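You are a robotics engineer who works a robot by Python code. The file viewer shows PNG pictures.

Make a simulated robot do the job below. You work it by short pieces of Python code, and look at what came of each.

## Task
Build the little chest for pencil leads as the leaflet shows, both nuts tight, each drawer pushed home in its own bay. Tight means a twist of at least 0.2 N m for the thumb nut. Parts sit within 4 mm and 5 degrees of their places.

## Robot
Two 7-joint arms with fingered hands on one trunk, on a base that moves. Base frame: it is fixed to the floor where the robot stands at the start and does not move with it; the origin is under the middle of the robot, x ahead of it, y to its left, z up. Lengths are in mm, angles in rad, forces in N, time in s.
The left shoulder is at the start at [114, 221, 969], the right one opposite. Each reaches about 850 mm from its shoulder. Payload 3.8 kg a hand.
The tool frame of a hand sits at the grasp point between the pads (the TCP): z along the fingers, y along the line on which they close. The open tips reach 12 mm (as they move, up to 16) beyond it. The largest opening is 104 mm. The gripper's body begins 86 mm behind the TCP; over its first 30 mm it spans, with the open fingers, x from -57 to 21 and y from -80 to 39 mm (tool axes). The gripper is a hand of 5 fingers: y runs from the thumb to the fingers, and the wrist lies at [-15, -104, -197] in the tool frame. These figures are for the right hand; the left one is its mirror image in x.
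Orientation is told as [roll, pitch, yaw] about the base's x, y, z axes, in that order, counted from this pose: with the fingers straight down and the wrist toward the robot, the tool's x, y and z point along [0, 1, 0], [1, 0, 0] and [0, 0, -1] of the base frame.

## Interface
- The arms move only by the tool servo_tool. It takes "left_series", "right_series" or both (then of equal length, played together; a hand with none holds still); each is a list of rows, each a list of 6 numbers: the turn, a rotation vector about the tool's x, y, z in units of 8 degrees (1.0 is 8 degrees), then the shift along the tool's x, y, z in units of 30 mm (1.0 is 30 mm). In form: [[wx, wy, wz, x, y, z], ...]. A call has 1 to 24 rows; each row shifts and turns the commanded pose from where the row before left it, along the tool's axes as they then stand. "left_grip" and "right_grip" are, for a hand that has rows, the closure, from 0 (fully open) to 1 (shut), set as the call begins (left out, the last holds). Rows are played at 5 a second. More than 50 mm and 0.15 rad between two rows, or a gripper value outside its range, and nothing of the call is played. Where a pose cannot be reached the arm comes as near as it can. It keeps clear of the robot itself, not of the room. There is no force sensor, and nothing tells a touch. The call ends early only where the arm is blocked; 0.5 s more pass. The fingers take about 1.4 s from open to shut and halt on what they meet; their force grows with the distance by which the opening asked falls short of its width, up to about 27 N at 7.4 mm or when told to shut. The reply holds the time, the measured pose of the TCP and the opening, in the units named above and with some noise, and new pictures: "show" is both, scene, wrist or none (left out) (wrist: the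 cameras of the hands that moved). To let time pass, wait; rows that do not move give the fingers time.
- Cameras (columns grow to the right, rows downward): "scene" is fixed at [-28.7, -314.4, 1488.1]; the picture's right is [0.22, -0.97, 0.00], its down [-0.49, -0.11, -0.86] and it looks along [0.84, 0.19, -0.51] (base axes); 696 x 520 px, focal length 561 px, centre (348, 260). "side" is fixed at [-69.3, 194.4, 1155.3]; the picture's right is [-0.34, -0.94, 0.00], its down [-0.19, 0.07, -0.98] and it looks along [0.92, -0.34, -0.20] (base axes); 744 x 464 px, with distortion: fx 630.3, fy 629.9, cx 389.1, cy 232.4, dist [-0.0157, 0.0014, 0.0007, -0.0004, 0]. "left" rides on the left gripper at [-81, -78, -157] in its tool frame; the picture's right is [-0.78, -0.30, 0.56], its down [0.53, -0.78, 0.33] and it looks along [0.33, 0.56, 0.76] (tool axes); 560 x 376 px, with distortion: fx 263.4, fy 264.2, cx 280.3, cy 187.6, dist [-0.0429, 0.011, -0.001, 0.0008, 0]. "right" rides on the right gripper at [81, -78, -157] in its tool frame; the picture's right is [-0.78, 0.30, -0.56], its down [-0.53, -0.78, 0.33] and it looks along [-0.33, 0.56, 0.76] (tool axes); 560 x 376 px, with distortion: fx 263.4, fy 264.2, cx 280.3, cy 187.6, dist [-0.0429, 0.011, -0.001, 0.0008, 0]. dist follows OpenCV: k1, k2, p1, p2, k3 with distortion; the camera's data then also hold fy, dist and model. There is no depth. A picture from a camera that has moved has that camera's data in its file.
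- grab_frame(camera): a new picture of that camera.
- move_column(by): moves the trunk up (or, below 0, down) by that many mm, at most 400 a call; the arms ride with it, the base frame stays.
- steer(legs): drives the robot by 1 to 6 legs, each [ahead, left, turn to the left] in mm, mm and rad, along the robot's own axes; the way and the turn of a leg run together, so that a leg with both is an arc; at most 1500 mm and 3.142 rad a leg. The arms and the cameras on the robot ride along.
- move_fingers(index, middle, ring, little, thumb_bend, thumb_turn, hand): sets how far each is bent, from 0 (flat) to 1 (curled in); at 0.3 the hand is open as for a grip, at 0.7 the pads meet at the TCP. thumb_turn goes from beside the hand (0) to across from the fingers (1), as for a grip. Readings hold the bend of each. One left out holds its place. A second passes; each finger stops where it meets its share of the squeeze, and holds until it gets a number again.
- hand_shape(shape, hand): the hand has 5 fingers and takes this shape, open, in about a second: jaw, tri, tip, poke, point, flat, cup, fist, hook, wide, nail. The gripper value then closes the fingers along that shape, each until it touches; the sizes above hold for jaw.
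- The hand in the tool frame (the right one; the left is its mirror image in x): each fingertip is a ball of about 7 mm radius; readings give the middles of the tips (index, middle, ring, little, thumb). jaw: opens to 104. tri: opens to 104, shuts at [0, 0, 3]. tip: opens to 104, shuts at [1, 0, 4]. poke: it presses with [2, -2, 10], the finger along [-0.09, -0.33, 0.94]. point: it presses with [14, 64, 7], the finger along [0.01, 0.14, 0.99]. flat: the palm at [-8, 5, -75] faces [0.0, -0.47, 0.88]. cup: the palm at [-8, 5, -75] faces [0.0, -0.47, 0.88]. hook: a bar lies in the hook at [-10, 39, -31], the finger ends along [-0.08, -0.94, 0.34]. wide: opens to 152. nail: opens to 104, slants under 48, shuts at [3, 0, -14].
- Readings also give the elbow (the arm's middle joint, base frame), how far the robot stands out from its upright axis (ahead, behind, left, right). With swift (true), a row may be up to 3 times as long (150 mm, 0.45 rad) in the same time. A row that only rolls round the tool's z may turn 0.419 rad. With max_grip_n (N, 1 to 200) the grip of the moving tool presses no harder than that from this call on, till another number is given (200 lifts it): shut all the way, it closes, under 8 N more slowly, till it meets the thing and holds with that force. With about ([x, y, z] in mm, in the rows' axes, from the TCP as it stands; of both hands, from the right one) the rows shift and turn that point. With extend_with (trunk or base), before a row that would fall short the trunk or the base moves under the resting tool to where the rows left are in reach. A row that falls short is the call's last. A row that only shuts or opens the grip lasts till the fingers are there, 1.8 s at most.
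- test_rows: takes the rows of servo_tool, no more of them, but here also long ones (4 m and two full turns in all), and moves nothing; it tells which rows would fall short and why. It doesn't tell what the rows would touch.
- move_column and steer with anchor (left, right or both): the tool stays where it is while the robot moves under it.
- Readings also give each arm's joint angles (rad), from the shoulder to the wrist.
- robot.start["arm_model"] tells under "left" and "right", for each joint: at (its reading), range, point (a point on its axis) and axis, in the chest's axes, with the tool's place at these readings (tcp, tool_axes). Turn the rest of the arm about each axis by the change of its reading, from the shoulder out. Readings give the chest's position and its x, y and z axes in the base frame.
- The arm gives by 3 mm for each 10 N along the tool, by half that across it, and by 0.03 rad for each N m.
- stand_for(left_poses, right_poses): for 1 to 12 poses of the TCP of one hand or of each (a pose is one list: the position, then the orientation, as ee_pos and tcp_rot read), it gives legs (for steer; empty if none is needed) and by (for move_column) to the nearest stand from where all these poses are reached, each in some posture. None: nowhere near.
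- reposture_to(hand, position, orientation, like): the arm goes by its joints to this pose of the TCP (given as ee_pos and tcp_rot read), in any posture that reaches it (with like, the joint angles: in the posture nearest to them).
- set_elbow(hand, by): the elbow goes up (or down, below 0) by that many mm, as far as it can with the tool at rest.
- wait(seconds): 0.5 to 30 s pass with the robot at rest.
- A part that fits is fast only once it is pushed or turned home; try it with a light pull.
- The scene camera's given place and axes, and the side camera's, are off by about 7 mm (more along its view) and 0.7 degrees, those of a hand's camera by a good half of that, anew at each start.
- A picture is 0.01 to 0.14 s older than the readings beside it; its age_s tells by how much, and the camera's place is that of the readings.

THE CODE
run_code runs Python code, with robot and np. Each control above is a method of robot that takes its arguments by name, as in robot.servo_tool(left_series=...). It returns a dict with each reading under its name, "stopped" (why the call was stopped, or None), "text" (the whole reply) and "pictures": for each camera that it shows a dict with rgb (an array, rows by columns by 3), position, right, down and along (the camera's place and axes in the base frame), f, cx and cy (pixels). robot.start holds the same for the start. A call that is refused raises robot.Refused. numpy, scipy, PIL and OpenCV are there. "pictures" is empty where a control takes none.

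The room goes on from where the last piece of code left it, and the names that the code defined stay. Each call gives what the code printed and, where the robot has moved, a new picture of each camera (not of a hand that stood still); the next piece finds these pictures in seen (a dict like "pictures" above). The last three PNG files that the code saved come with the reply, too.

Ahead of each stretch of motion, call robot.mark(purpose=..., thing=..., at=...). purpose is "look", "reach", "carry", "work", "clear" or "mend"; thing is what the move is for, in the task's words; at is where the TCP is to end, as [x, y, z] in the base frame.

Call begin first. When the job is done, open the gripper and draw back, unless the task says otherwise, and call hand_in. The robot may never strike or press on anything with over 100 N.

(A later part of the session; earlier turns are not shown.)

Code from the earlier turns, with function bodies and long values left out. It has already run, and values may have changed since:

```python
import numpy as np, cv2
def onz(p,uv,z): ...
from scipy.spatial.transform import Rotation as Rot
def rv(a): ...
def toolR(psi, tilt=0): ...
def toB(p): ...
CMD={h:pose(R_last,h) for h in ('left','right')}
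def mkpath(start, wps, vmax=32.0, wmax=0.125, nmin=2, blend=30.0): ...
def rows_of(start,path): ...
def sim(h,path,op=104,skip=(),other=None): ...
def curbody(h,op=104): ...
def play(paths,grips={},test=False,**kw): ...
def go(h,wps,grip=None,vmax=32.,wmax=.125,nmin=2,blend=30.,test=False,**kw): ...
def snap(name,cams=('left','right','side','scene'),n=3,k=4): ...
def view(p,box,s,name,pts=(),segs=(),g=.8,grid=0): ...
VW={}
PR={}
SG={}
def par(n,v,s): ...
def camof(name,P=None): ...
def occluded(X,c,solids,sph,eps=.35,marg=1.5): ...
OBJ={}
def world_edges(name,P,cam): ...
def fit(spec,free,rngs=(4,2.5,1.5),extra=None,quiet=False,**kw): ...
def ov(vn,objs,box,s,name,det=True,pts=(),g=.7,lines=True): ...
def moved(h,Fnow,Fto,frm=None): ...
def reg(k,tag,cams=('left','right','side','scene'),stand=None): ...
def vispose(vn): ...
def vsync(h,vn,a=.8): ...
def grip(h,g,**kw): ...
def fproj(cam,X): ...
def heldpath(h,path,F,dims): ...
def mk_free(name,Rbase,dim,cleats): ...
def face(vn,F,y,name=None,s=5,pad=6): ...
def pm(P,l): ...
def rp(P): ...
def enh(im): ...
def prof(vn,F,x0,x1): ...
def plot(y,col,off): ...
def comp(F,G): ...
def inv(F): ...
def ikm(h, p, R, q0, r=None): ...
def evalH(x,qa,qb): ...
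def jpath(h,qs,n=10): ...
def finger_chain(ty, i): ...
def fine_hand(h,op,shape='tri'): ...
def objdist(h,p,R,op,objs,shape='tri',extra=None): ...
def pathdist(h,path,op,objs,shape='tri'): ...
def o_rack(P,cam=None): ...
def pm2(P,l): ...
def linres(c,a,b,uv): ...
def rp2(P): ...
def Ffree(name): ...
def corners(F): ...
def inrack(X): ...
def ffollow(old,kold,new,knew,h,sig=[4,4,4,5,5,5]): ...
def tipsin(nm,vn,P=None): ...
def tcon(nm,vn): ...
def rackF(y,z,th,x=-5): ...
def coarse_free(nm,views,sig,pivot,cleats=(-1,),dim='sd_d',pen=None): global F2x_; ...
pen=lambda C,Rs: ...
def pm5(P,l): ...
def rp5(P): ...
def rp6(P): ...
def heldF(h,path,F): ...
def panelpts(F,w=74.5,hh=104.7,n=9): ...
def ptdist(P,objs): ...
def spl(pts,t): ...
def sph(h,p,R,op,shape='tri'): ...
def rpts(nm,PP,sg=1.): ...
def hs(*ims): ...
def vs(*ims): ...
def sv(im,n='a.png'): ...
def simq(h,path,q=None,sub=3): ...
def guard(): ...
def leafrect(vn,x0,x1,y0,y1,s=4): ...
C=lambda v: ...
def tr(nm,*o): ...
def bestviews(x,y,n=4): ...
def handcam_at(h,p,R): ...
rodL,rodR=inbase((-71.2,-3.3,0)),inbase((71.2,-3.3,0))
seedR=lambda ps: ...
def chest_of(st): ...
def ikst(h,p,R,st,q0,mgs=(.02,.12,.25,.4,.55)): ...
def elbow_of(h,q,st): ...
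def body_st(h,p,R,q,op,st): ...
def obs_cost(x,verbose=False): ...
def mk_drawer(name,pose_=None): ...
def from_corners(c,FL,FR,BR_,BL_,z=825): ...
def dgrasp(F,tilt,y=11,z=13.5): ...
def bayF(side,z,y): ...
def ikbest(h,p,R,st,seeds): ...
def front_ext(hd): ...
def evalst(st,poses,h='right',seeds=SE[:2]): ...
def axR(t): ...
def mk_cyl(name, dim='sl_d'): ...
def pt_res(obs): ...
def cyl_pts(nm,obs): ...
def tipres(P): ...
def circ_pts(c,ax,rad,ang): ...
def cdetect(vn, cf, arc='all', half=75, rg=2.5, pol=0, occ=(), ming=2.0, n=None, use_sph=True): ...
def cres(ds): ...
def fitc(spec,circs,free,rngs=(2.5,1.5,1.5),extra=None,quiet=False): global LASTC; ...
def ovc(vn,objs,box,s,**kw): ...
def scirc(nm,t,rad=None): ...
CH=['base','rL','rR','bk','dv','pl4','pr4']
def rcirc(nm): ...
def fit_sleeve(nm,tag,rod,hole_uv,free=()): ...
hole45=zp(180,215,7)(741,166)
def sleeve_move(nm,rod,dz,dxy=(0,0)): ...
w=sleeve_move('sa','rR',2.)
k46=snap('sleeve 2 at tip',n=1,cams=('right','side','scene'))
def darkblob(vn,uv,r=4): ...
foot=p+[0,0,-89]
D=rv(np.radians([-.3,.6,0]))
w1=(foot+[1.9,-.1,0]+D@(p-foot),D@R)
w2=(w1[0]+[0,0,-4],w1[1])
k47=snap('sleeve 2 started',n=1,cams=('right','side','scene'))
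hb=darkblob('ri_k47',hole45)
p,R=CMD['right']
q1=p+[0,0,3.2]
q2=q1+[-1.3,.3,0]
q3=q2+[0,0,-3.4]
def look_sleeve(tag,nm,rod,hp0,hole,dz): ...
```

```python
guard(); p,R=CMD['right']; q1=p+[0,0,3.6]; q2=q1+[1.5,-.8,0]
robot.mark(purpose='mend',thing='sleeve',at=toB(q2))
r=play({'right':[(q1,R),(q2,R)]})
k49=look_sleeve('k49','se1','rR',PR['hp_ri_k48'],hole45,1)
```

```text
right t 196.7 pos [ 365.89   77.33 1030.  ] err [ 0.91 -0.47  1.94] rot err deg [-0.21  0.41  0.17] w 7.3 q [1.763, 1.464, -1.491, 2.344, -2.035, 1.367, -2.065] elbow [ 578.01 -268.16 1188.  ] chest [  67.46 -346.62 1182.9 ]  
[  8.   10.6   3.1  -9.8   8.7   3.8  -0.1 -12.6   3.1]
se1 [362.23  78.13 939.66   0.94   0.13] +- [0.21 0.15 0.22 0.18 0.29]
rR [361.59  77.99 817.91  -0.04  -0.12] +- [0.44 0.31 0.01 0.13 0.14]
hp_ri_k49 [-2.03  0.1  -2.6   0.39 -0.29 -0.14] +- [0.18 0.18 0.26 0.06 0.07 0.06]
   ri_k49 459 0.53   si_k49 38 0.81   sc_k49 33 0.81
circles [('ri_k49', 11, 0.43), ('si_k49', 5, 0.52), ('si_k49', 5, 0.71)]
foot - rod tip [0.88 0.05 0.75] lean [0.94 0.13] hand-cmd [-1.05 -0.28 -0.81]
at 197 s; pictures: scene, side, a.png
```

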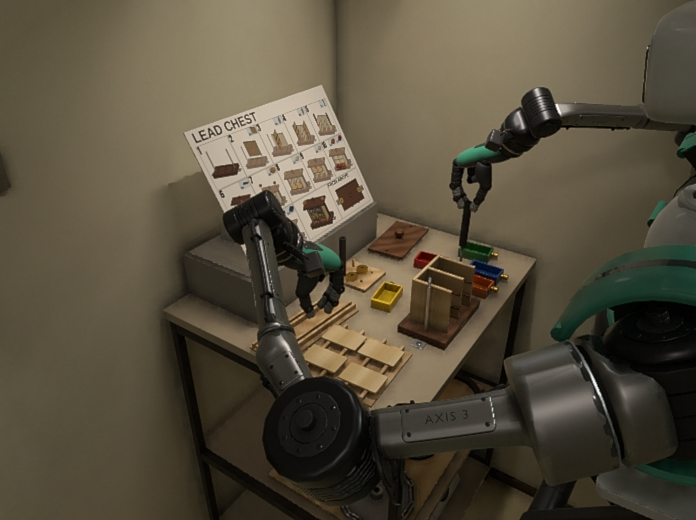

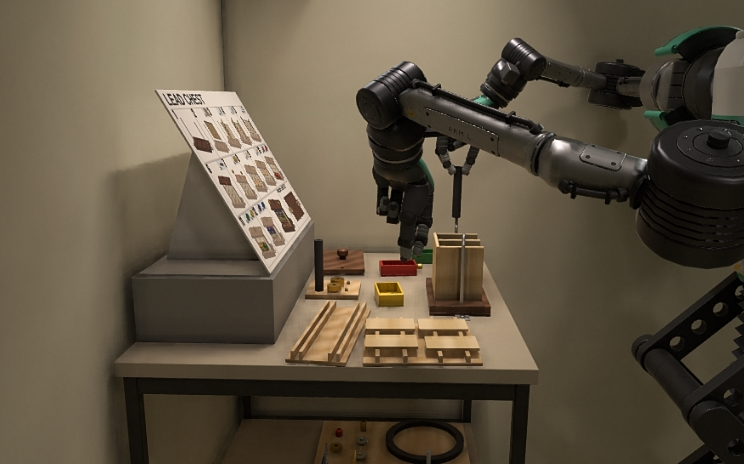

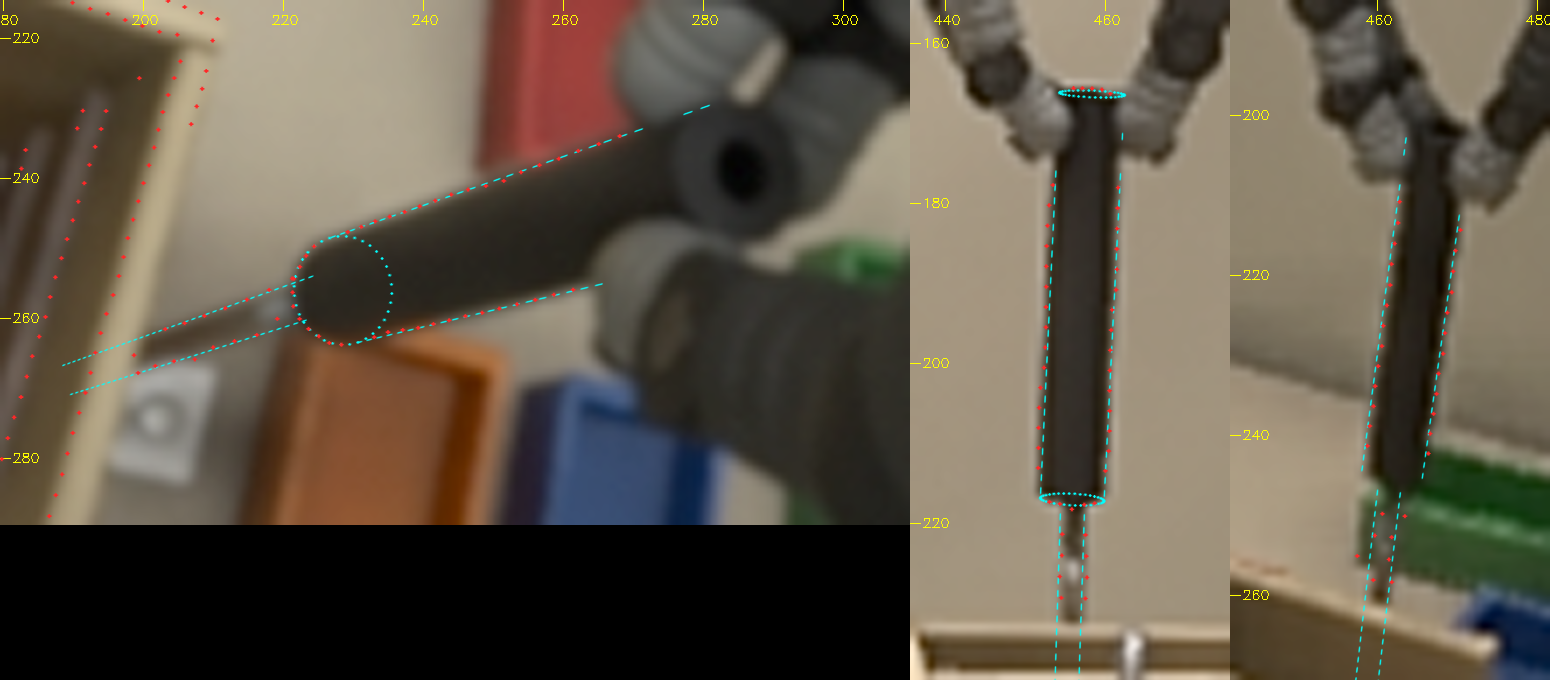

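```python
guard()
par('rR',np.r_[rodR,0,0],[1.5,1.5,.01,.05,.05]); par('rL',np.r_[rodL,0,0],[1.5,1.5,.01,.05,.05])
spec={'ri_k33':(['base','rL','rR','bk','dv'],['pl1']),'ri_k34':(['base','rL','rR','bk','dv'],['pl2']),'ri_k36':(['base','rL','rR','bk','dv','pl4'],[]),'ri_k30':(['base','rL','bk'],['dv']),
'le_k40':(['base','rR','bk','dv'],['pl4','pr2']),'le_k41':(['base','rR','bk','dv'],['pl4','pr3']),'le_k42':(['base','rR','bk','dv'],['pl4','pr4']),'ri_k45':(CH,['sa']),'ri_k49':(CH,['se1']),'si_k45':(['rL','rR'],['base','bk','dv','pl4','pr4','sa'])}
for v in spec:
    if v[:2]!='si': SG['hp_'+v]=(np.zeros(6),np.array([2,2,2,.4,.4,.4]))
fit(spec,['rL','rR','rod_d']+['hp_'+v for v in spec if v[:2]!='si'],rngs=(2,1.5),quiet=True); print(PR['rL'],PR['rR'],PR['rod_d'],rodL,rodR)
fitc({'ri_k49':(['se1'],[]),'si_k49':(['se1'],CH)},[('ri_k49',scirc('se1',0),dict(arc='near',half=70,pol=1)),('si_k49',scirc('se1',0),dict(arc='near',half=45,pol=1))],['se1'],quiet=True); print(PR['se1'][:3]-rcirc('rR')(PR)[0])
sv(hs(ov('le_k42',['rR'],(265,175,335,235),8,None),ov('ri_k34',['rR'],(245,90,325,170),7,None),ov('ri_k49',['rR'],(190,240,250,280),10,None)))
```

```text
[220.48  78.83 817.91   0.02  -0.01] [360.86  77.75 817.91   0.02  -0.01] [  2.84 121.  ] [220.27  79.11 817.91] [362.67  77.55 817.91]
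[1.16 0.49 0.71]
at 197 s; pictures: a.png
```

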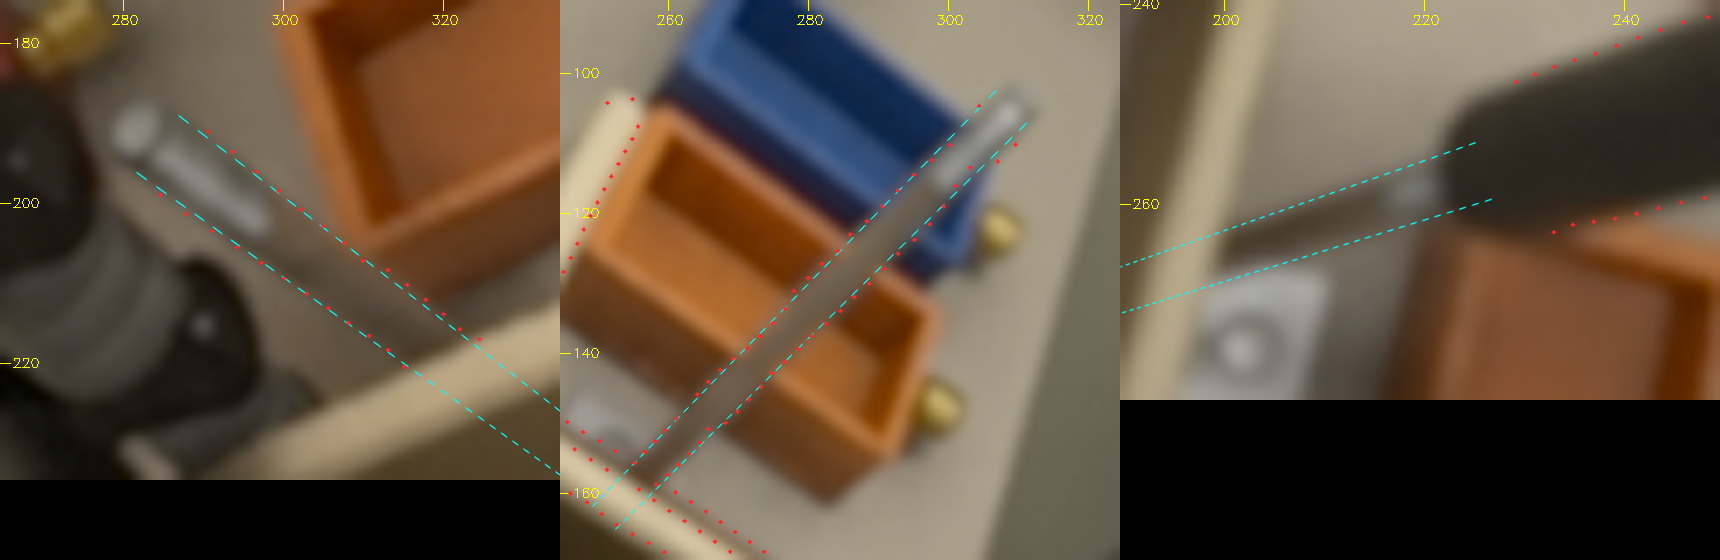

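```python
guard(); par('rR',PR['rR'],[.1,.1,.01,.02,.02]); par('rL',PR['rL'],[.1,.1,.01,.02,.02]); rodL,rodR=PR['rL'][:3].copy(),PR['rR'][:3].copy()
p,R=CMD['right']; q2=p+[-.8,-.3,0]
robot.mark(purpose='mend',thing='sleeve',at=toB(q2+[0,0,-3]))
r=play({'right':[(q2,R),(q2+[0,0,-1],R),(q2+[0,0,-2],R),(q2+[0,0,-3],R)]})
k50=look_sleeve('k50','sf1','rR',PR['hp_ri_k49'],hole45,-1)
```

```text
right t 198.2 pos [ 365.74   77.17 1029.4 ] err [ 1.55 -0.33  4.34] rot err deg [-0.15  0.4   0.17] w 7.3 q [1.759, 1.464, -1.492, 2.342, -2.04, 1.361, -2.063] elbow [ 579.62 -268.73 1184.9 ] chest [  67.4  -346.75 1183.  ]  
[  8.   10.6   3.1  -9.8   8.7   3.8  -0.1 -12.6   3.1]
sf1 [362.18  78.29 939.36   0.76   0.17] +- [0.21 0.15 0.22 0.19 0.3 ]
rR [360.84  77.77 817.91   0.02  -0.01] +- [0.1  0.09 0.01 0.02 0.02]
hp_ri_k50 [-1.8   0.82 -3.04  0.4  -0.31 -0.12] +- [0.17 0.17 0.25 0.06 0.07 0.06]
   ri_k50 470 0.54   si_k50 38 0.78   sc_k50 32 0.84
circles [('ri_k50', 11, 0.47), ('si_k50', 5, 0.54), ('si_k50', 5, 0.69)]
foot - rod tip [1.37 0.57 0.45] lean [0.76 0.17] hand-cmd [-0.24  0.49  1.31]
at 199 s; pictures: scene, side, a.png
```

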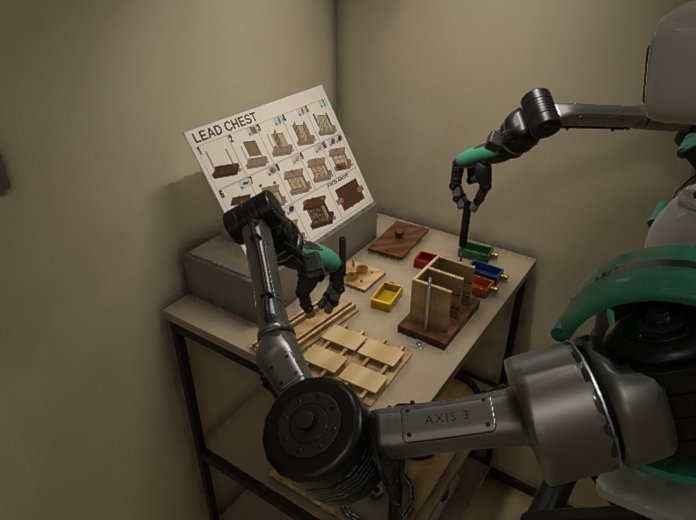

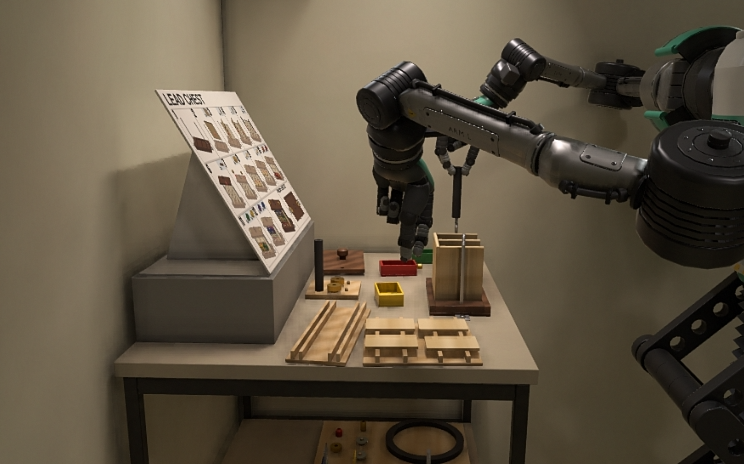

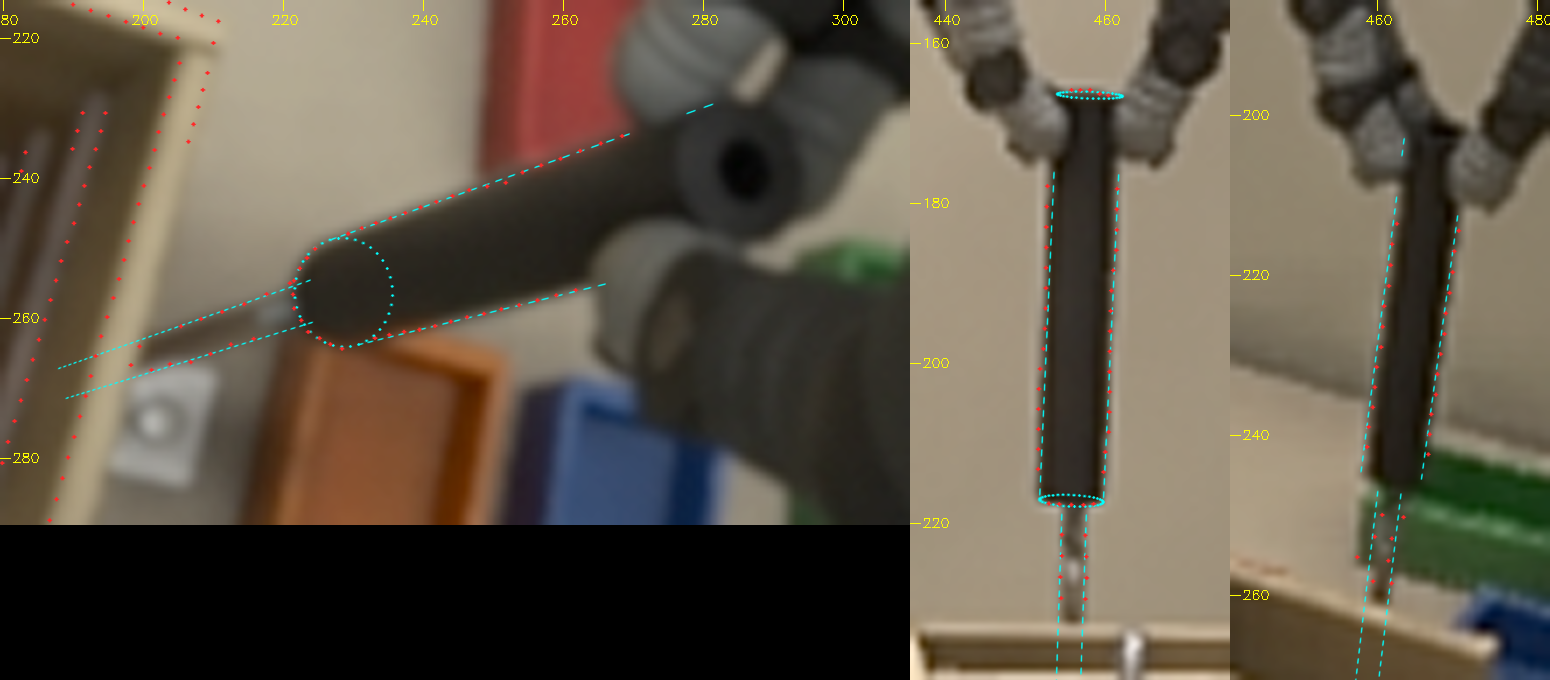

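```python
guard(); p,R=CMD['right']; dx=np.array([-1.0,-.45,0])
robot.mark(purpose='mend',thing='sleeve',at=toB(p+dx))
r=play({'right':[(p+[0,0,5],R),(p+dx+[0,0,7],R),(p+dx+[0,0,4.5],R),(p+dx+[0,0,2],R),(p+dx+[0,0,.3],R)]})
k51=look_sleeve('k51','sg1','rR',PR['hp_ri_k50'],hole45,-1)
```

```text
right t 199.9 pos [ 365.65   76.82 1025.9 ] err [ 2.47 -0.23  0.54] rot err deg [-0.21  0.41  0.17] w 6.7 q [1.752, 1.464, -1.492, 2.349, -2.044, 1.363, -2.058] elbow [ 579.62 -268.73 1184.9 ] chest [  67.52 -346.5  1183.  ]  
[  9.2  10.4   3.8  -9.8   8.7   3.8  -0.1 -12.6   3.1]
sg1 [361.15  76.91 936.71   0.29  -0.14] +- [0.21 0.15 0.22 0.18 0.3 ]
rR [360.87  77.72 817.91   0.03  -0.01] +- [0.1  0.09 0.01 0.02 0.02]
hp_ri_k51 [-3.1   0.02 -1.62  0.38 -0.3  -0.12] +- [0.17 0.17 0.25 0.06 0.07 0.06]
   ri_k51 525 0.53   si_k51 41 0.64   sc_k51 30 0.88
circles [('ri_k51', 11, 0.38), ('si_k51', 5, 1.04), ('si_k51', 5, 0.05)]
foot - rod tip [ 0.31 -0.76 -2.2 ] lean [ 0.29 -0.14] hand-cmd [-0.63 -0.21 -0.98]
at 200 s; pictures: scene, side, a.png
```

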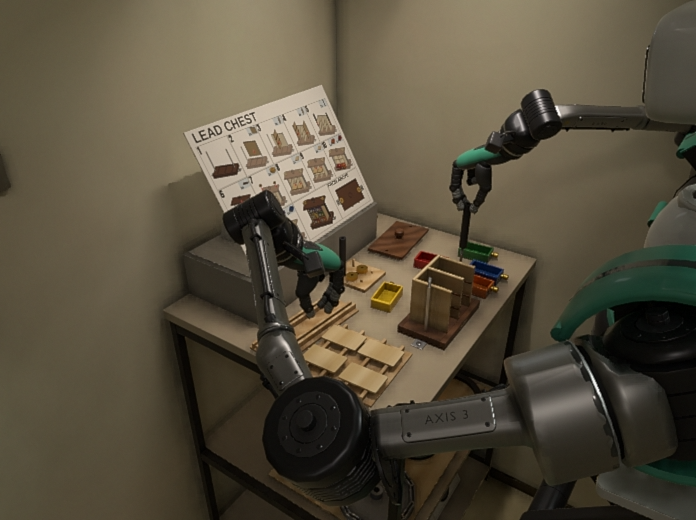

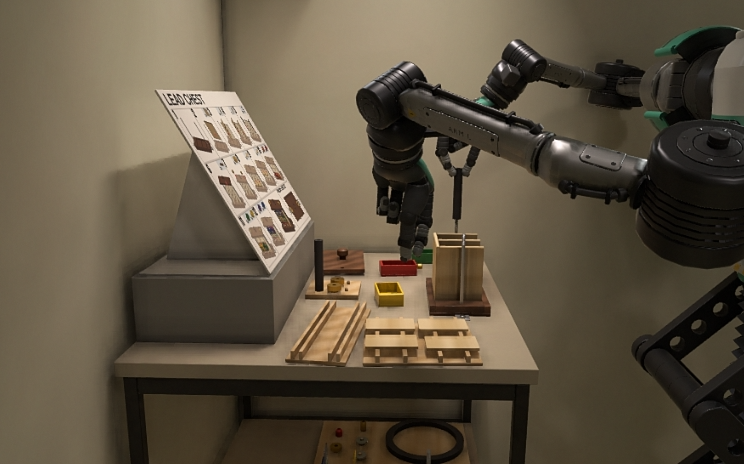

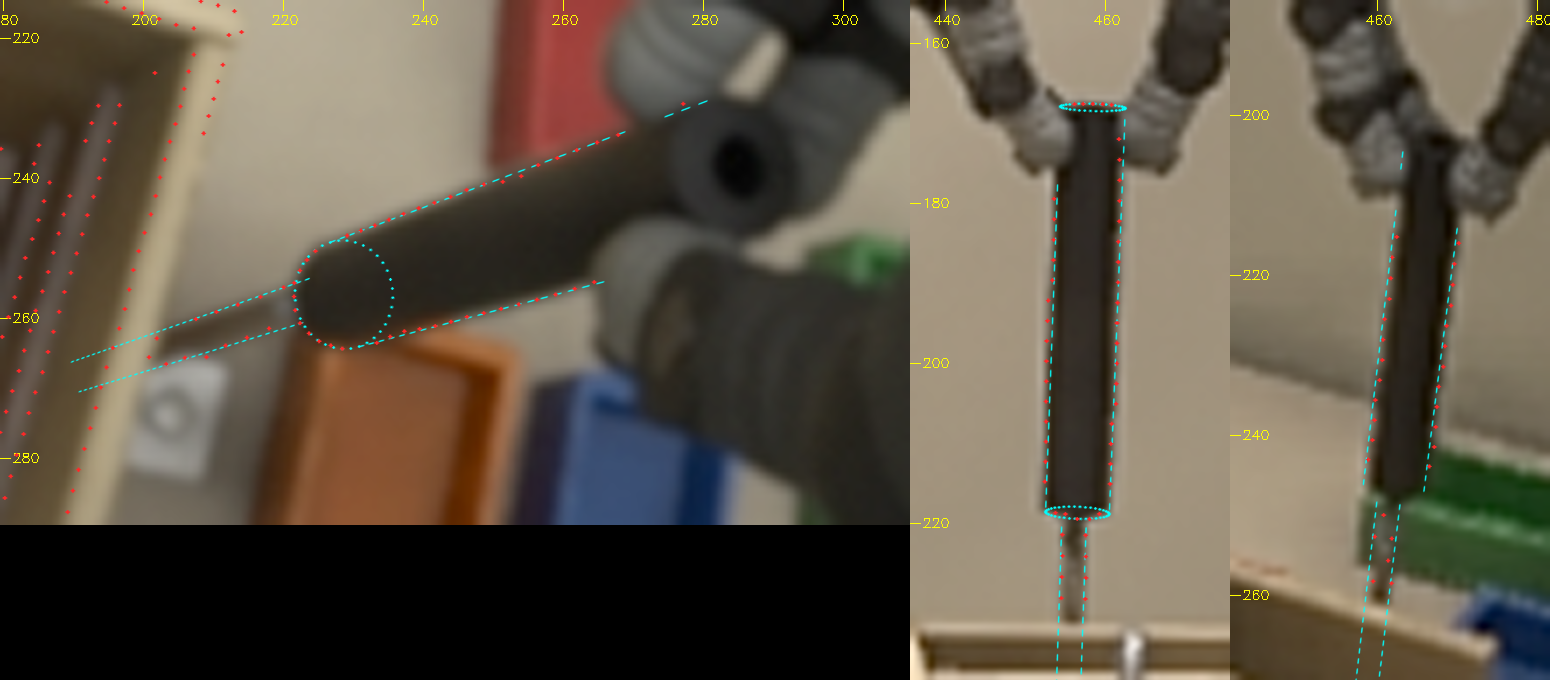

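```python
guard(); p,R=CMD['right']; pe=p+[0,.6,-118.3]
robot.mark(purpose='carry',thing='sleeve',at=toB(pe))
path=[(p+[0,.6*min(1,d/10),-d],R) for d in (2,6,12,21,33,47,62,77,91,102,110,115,117.5,118.3)]
r=play({'right':path})
k52=snap('sleeve 2 down',n=1,cams=('right','side','scene')); reg(k52,'k52'); print(k52['tips']['right'][[0,1,4]].ravel())
sv(hs(view(camof('ri_k52'),(150,170,340,310),5,None),view(camof('sc_k52'),(420,220,500,330),7,None)))
```

```text
right t 203.4 pos [363.45  78.13 909.1 ] err [0.27 0.48 2.04] rot err deg [-0.21  0.41  0.17] w 7.1 q [1.499, 1.44, -1.644, 2.325, -2.402, 1.148, -1.885] elbow [ 579.66 -262.84 1166.2 ] chest [  67.52 -346.5  1183.  ]  
[  7.7   9.6   3.3  -9.8   8.7   3.8  -0.1 -12.    3.4]
at 204 s; pictures: scene, right, side, a.png
```

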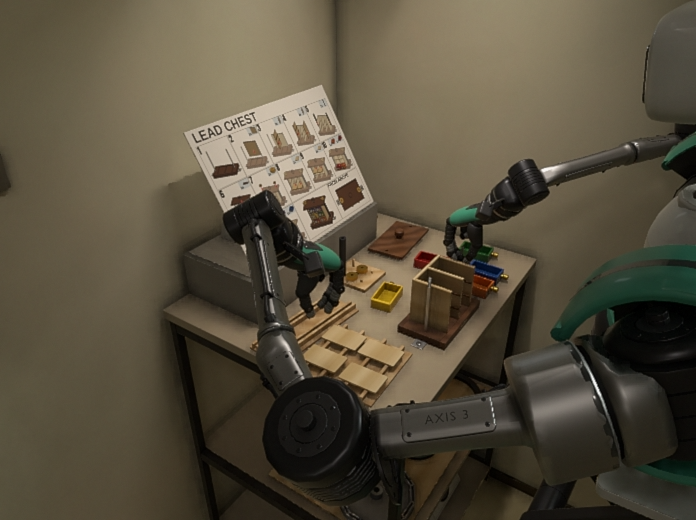

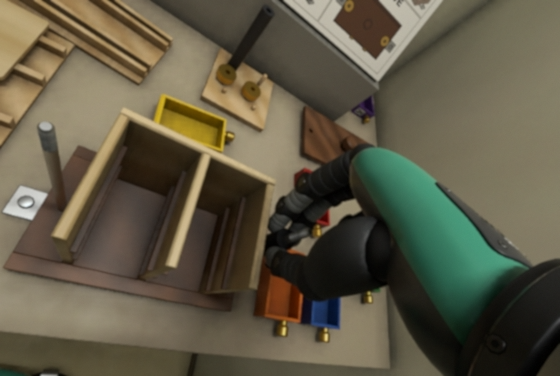

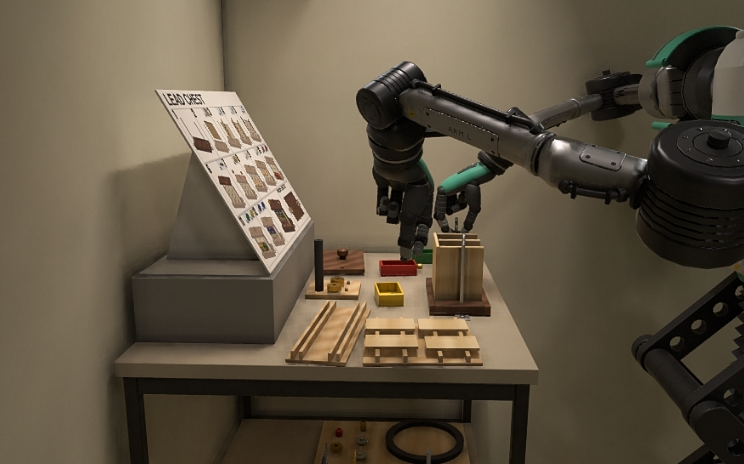

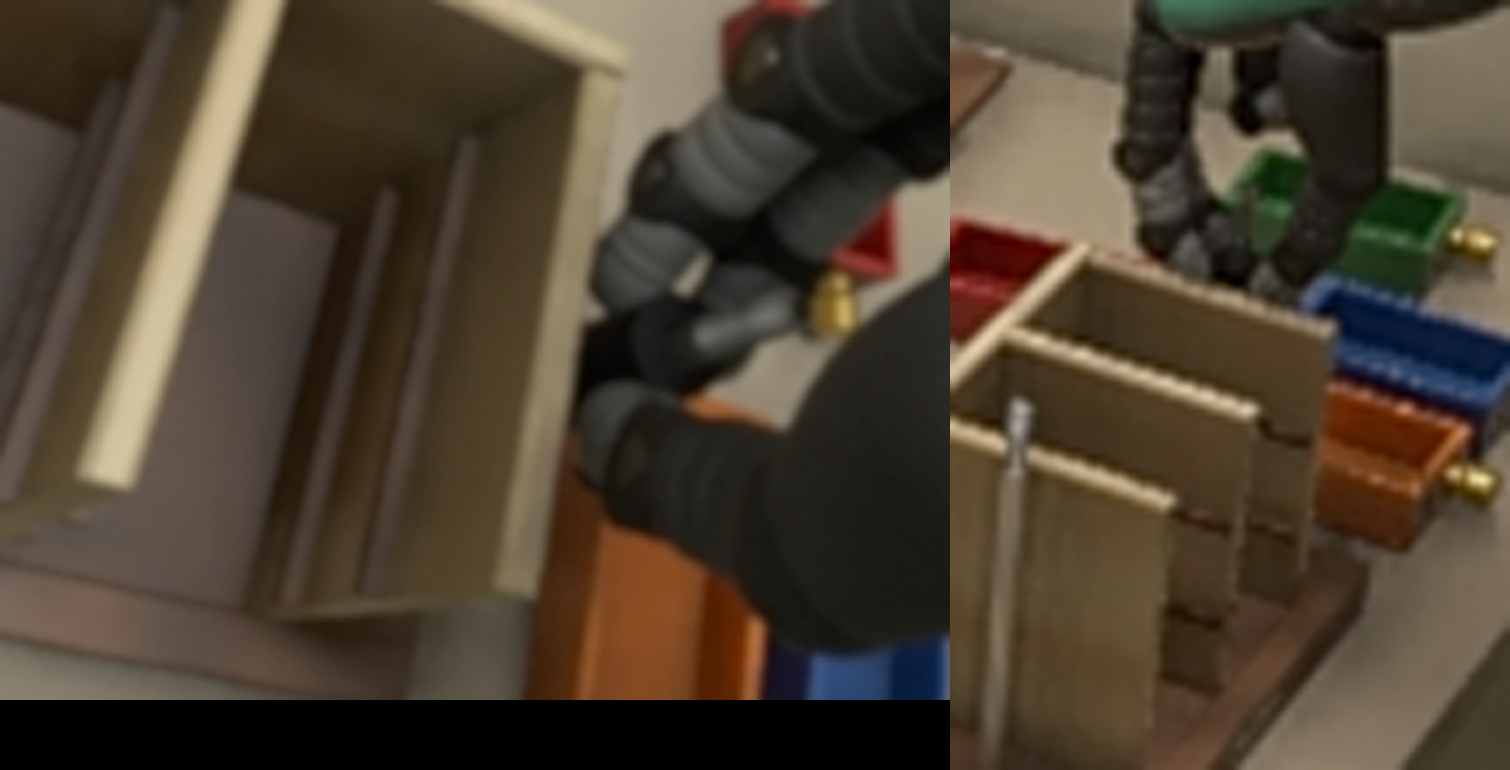

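```python
guard(); p,R=CMD['right']
par('slR',np.r_[rodR,0,0],[.5,.5,.5,.5,.5]); OBJ['slR']=mk_cyl('slR')
Rs=toolR(22); top1=np.array([310.0,329.3,905.7]); ps1=top1+[0,0,-3]-1.0*Rs[:,1]+[-.5,0,0]
PRt=mkpath(CMD['right'],[(p+[0,0,52],R),((335,200,985),toolR(45)),(ps1+[0,-12,55],Rs),(ps1+[0,0,22],Rs)],vmax=30,blend=14)
d_=sim('right',PRt,op=28,skip=('sleeves','rodR','chest')); print(len(PRt),d_,pathdist('right',PRt,24,['s1','rR','bk','pr4']))
t=robot.test_rows(right_series=rows_of(CMD['right'],PRt+[(ps1,Rs)])); assert t['text'].startswith('every'),t['text']
robot.mark(purpose='clear',thing='sleeve',at=toB(p+[0,0,52])); r=grip('right',.79)
robot.mark(purpose='reach',thing='sleeve',at=toB(PRt[-1][0])); r=play({'right':PRt})
k53=snap('above sleeve 1',n=1,cams=('right','side','scene')); reg(k53,'k53')
hb=darkblob('ri_k53',fproj(camof('ri_k53'),top1)); print(hb,fproj(camof('ri_k53'),top1),onz(camof('ri_k53'),hb,905.7)-k53['pose']['right'][0]+CMD['right'][0]*[1,1,0]+[0,0,k53['pose']['right'][0][2]])
pv,Rv=k53['pose']['right']; tp=[np.r_[pv+Rv@t,7] for t in k53['tips']['right'][[0,1,4]]]
sv(hs(view(camof('ri_k53'),(170,170,350,330),5,None,pts=tp+[top1]),view(camof('si_k53'),(295,200,350,295),8,None,pts=tp+[top1])))
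```

```text
14 ({'stand': 24, 'rwall': 4, 'leaflet': 23}, np.float64(0.0), array([ 1.58,  0.23, -1.56,  0.74, -2.28,  1.56, -1.45])) {'s1': (12.5, 13), 'rR': (9.5, 0), 'bk': (13.3, 0), 'pr4': (8.4, 0), 'chest': (3.6, 0), 'sleeves': (6.7, 13), 'stand': (23.4, 13), 'leaflet': (22.4, 13)}
grip 22.5 [  8.8  18.5   4.   -8.5  18.5   4.    0.  -19.1   3.5] 
right t 208.6 pos [308.12 329.79 925.8 ] err [-0.46  0.86  1.1 ] rot err deg [0.02 0.56 0.28] w 22.5 q [1.595, 0.229, -1.614, 0.735, -2.213, 1.536, -1.449] elbow [ 338.93  -29.9  1158.9 ] chest [  66.28 -348.03 1185.3 ]  
[269.44 241.45] [269.95 243.38] [311.17 329.86 905.7 ]
at 209 s; pictures: scene, right, side, a.png
```

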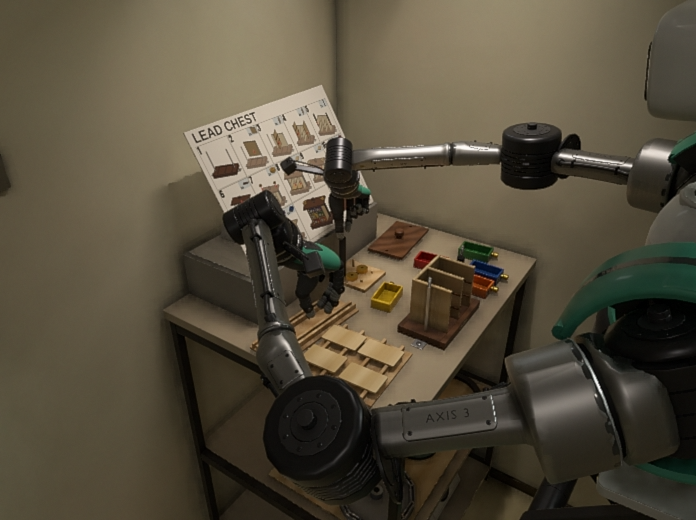

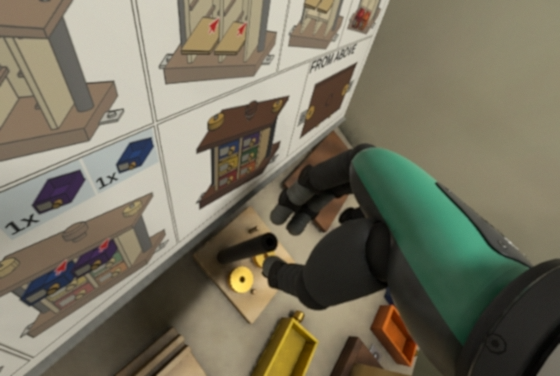

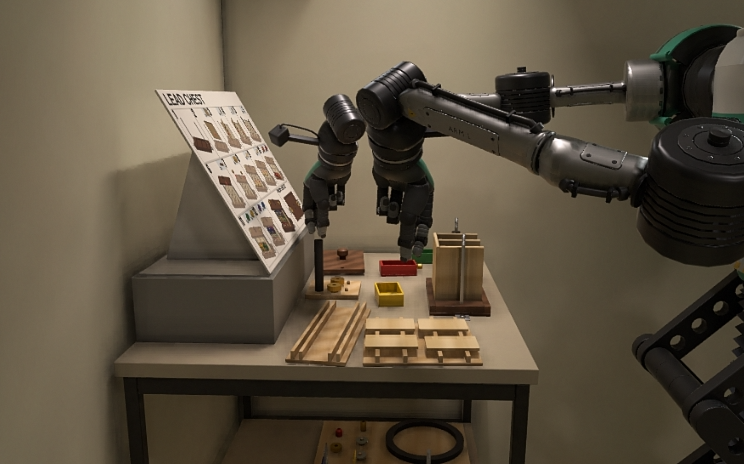

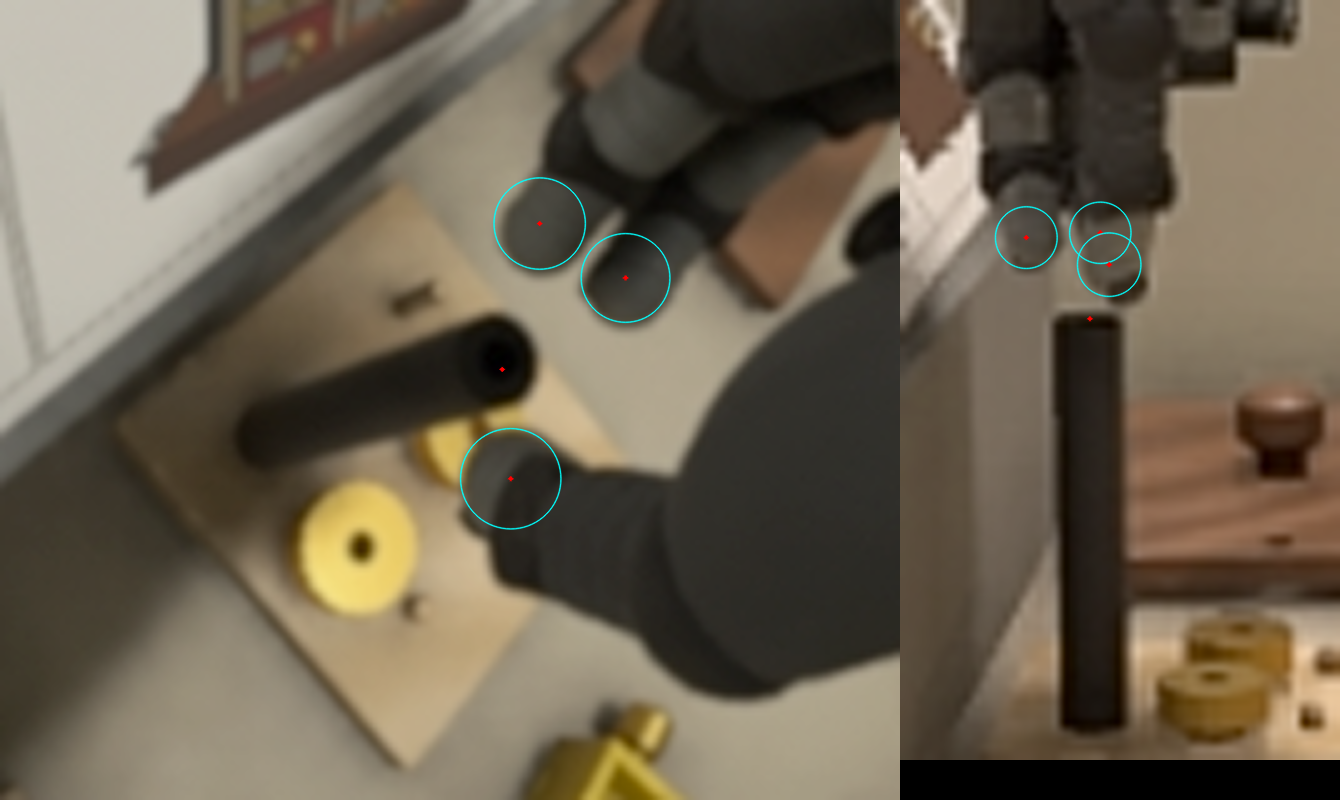

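```python
guard(); ps1=np.array([311.0,329.6,903.3])-.6*Rs[:,1]
robot.mark(purpose='reach',thing='sleeve',at=toB(ps1))
r=go('right',[(ps1+[0,0,12],Rs),(ps1,Rs)],vmax=8,blend=4)
r=grip('right',1.0,max_grip_n=8)
tr_=np.array(r['right_fingertips'])[[0,1,4]]; assert 19<tr_[:2,1].mean()-tr_[2,1]<27
pS,RS=CMD['right']; Rp=toolR(102); hov=np.r_[rodL[:2],939.4+7+91.5]
PRt=[(pS+[0,0,3],RS)]+mkpath((pS+[0,0,3],RS),[(pS+[0,0,42],RS),((285,270,1022),toolR(48)),((235,150,1048),toolR(88)),(hov,Rp)],vmax=24,wmax=.1,blend=14)
d_=sim('right',PRt,op=10,skip=('sleeves',),other=curbody('left',15)); print(len(PRt),d_); assert min(d_[0].values())>15
t=robot.test_rows(right_series=rows_of(CMD['right'],PRt+[(hov-[0,0,130],Rp)])); assert t['text'].startswith('every'),t['text']
robot.mark(purpose='carry',thing='sleeve',at=toB(hov)); r=play({'right':PRt})
k54=look_sleeve('k54','sh1','rL',np.zeros(6),hole45,7)
```

```text
right t 210.4 pos [309.72 328.36 904.1 ] err [-0.72 -1.01  0.8 ] rot err deg [0.06 0.46 0.28] w 22.5 q [1.564, 0.222, -1.627, 0.716, -2.222, 1.501, -1.435] elbow [ 337.11  -31.01 1146.6 ] chest [  66.19 -348.06 1185.3 ]  
grip 6.2 [  8.8  12.1   3.6  -8.8   9.6   3.3  -0.2 -11.9   3. ] 
19 ({'stand': 19, 'rwall': 38, 'leaflet': 22}, np.float64(0.0), array([ 1.76,  1.12, -1.47,  2.32, -1.96,  1.3 , -2.14]))
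right t 215.8 pos [ 222.14   77.18 1043.1 ] err [ 1.66 -1.65  5.2 ] rot err deg [-0.13  0.62  0.2 ] w 8.7 q [1.745, 1.133, -1.443, 2.325, -1.941, 1.306, -2.15] elbow [ 548.55 -177.64 1195.7 ] chest [  66.48 -348.27 1185.3 ]  
[  7.8  10.5   4.4  -8.4   9.3   3.8  -0.5 -11.9   3.1]
sh1 [212.3   75.85 947.37  -0.31   3.04] +- [0.34 0.19 0.19 0.21 0.31]
rL [220.42  78.95 817.91   0.01  -0.01] +- [0.09 0.09 0.01 0.02 0.02]
hp_ri_k54 [-3.93 -1.44 -1.61  0.75 -1.32  0.33] +- [0.3  0.33 0.43 0.08 0.09 0.1 ]
   ri_k54 267 1.17   si_k54 84 0.61   sc_k54 62 0.54
circles [('ri_k54', 4, 0.85), ('si_k54', 5, 0.53), ('si_k54', 5, 0.81)]
foot - rod tip [-8.09 -3.07  8.46] lean [-0.31  3.04] hand-cmd [-2.4  -3.03  3.49]
at 216 s; pictures: scene, right, side, a.png
```

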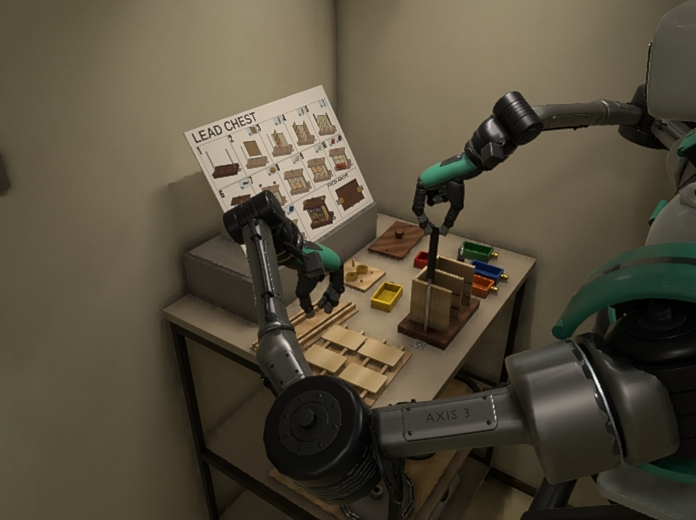

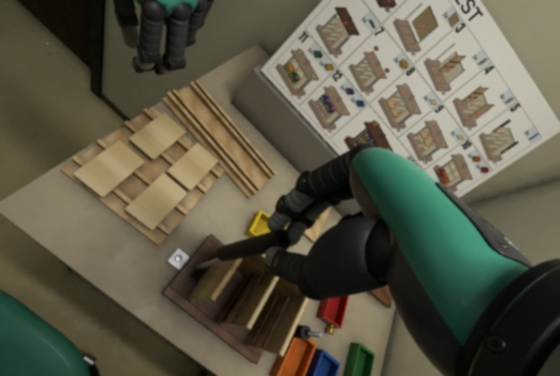

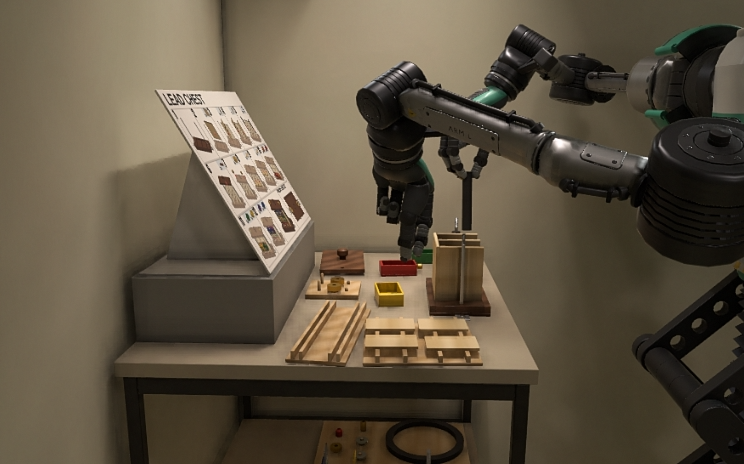

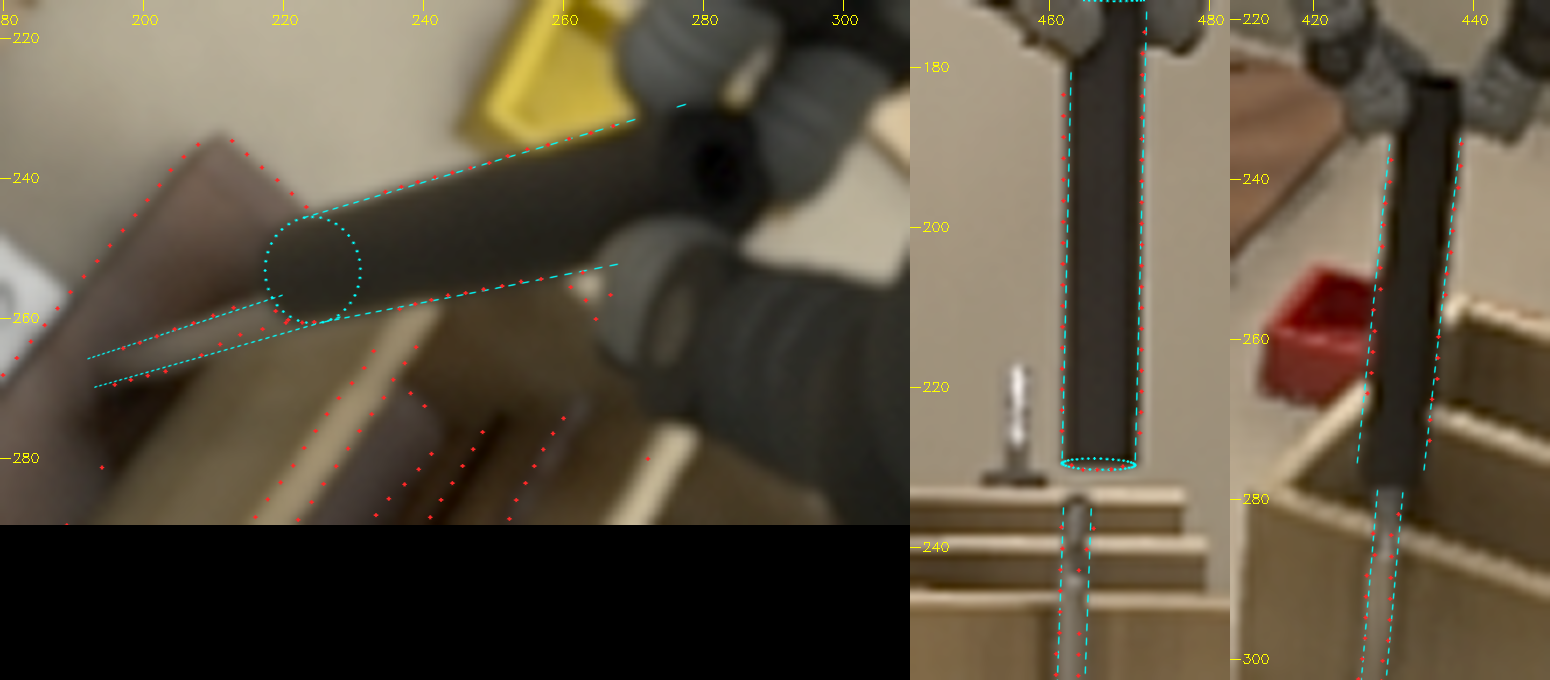

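```python
guard()
def hp_coarse(vn,objs,occ=(),sig=[2,2,2,.4,.4,.4],N=1200,iters=6,seed=0):
    g=np.random.default_rng(seed); cam=camof(vn); W_={n:world_edges(n,PR,cam) for n in list(objs)+list(occ)}; sol=[w[1] for w in W_.values()]; Xs=[];Ts=[]
    for n in objs:
        for a,b in W_[n][0]:
            if min((a-cam['position'])@cam['along'],(b-cam['position'])@cam['along'])<25: continue
            m=int(min(np.linalg.norm(fproj(cam,a)-fproj(cam,b)),400)/4)
            if m<1: continue
            X=a+((np.arange(m)+.5)/m)[:,None]*(b-a); uv=fproj(cam,X); ok=~occluded(X,cam['position'],sol,VW[vn].get('sph'),marg=3)&(uv>6).all(1)&(uv[:,0]<554)&(uv[:,1]<370); Xs.append(X[ok]); Ts.append(np.tile((b-a)/np.linalg.norm(b-a),(ok.sum(),1)))
    X=np.concatenate(Xs); Tn=np.concatenate(Ts); tg=fproj(cam,X+Tn*.1)-fproj(cam,X); tg/=np.linalg.norm(tg,axis=1)[:,None]; nr=np.c_[-tg[:,1],tg[:,0]].astype(np.float32)
    im=cv2.GaussianBlur(cam['rgb'].astype(np.float32),(0,0),.9); gx=cv2.Sobel(im,-1,1,0,ksize=1)/2; gy=cv2.Sobel(im,-1,0,1,ksize=1)/2; p0=vispose(vn)[0]; sig=np.array(sig,float)
    def score(D):
        Rs_=Rot.from_rotvec(np.radians(D[:,3:])).as_matrix(); Y=p0+np.einsum('nji,nmj->nmi',Rs_,X[None]-p0-D[:,None,:3]); uv=fproj(cam,Y).astype(np.float32)
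        a=cv2.remap(gx,uv,None,cv2.INTER_LINEAR); b=cv2.remap(gy,uv,None,cv2.INTER_LINEAR); gn=np.linalg.norm(a*nr[None,:,:1]+b*nr[None,:,1:],axis=2)/1.73; gt=np.linalg.norm(-a*nr[None,:,1:]+b*nr[None,:,:1],axis=2)/1.73
        gn=np.maximum(gn-gt,0); return (gn/(gn+7)).sum(1)-.8*((D/sig)**2).sum(1)
    D=g.normal(0,1,(N*2,6))*sig; D[0]=0; s=score(D)
    for it in range(iters):
        k=max(int(50*.6**it),5); top=np.argsort(-s)[:k]; Dn=D[g.choice(top,N)]+g.normal(0,1,(N,6))*sig*.3*.68**it; D=np.r_[D[top],Dn]; s=np.r_[s[top],score(Dn)]
    PR['hp_'+vn]=PR['hp_'+vn]+D[s.argmax()]; print('hp coarse',D[s.argmax()].round(2),round(float(s.max()),1),'from',round(float(score(np.zeros((1,6)))[0]),1))
par('hp_ri_k54',[-1,0,-2,.2,-.2,-.1],[1.5,1.5,1.5,.3,.3,.3])
hp_coarse('ri_k54',CH+['lstand'],['sh1']); fit({'ri_k54':(CH+['lstand'],['sh1'])},['hp_ri_k54'],rngs=(2,1.5))
ov('ri_k54',CH+['lstand'],(150,50,400,376),4,'a.png');
```

```text
hp coarse [-0.2   0.56 -2.73  0.43  0.1  -0.11] 156.4 from 126.5
hp_ri_k54 [ 0.13 -1.32 -8.1   1.24 -0.1   0.04] +- [0.25 0.27 0.29 0.08 0.08 0.05]
   ri_k54 410 0.83
at 216 s; pictures: a.png
```

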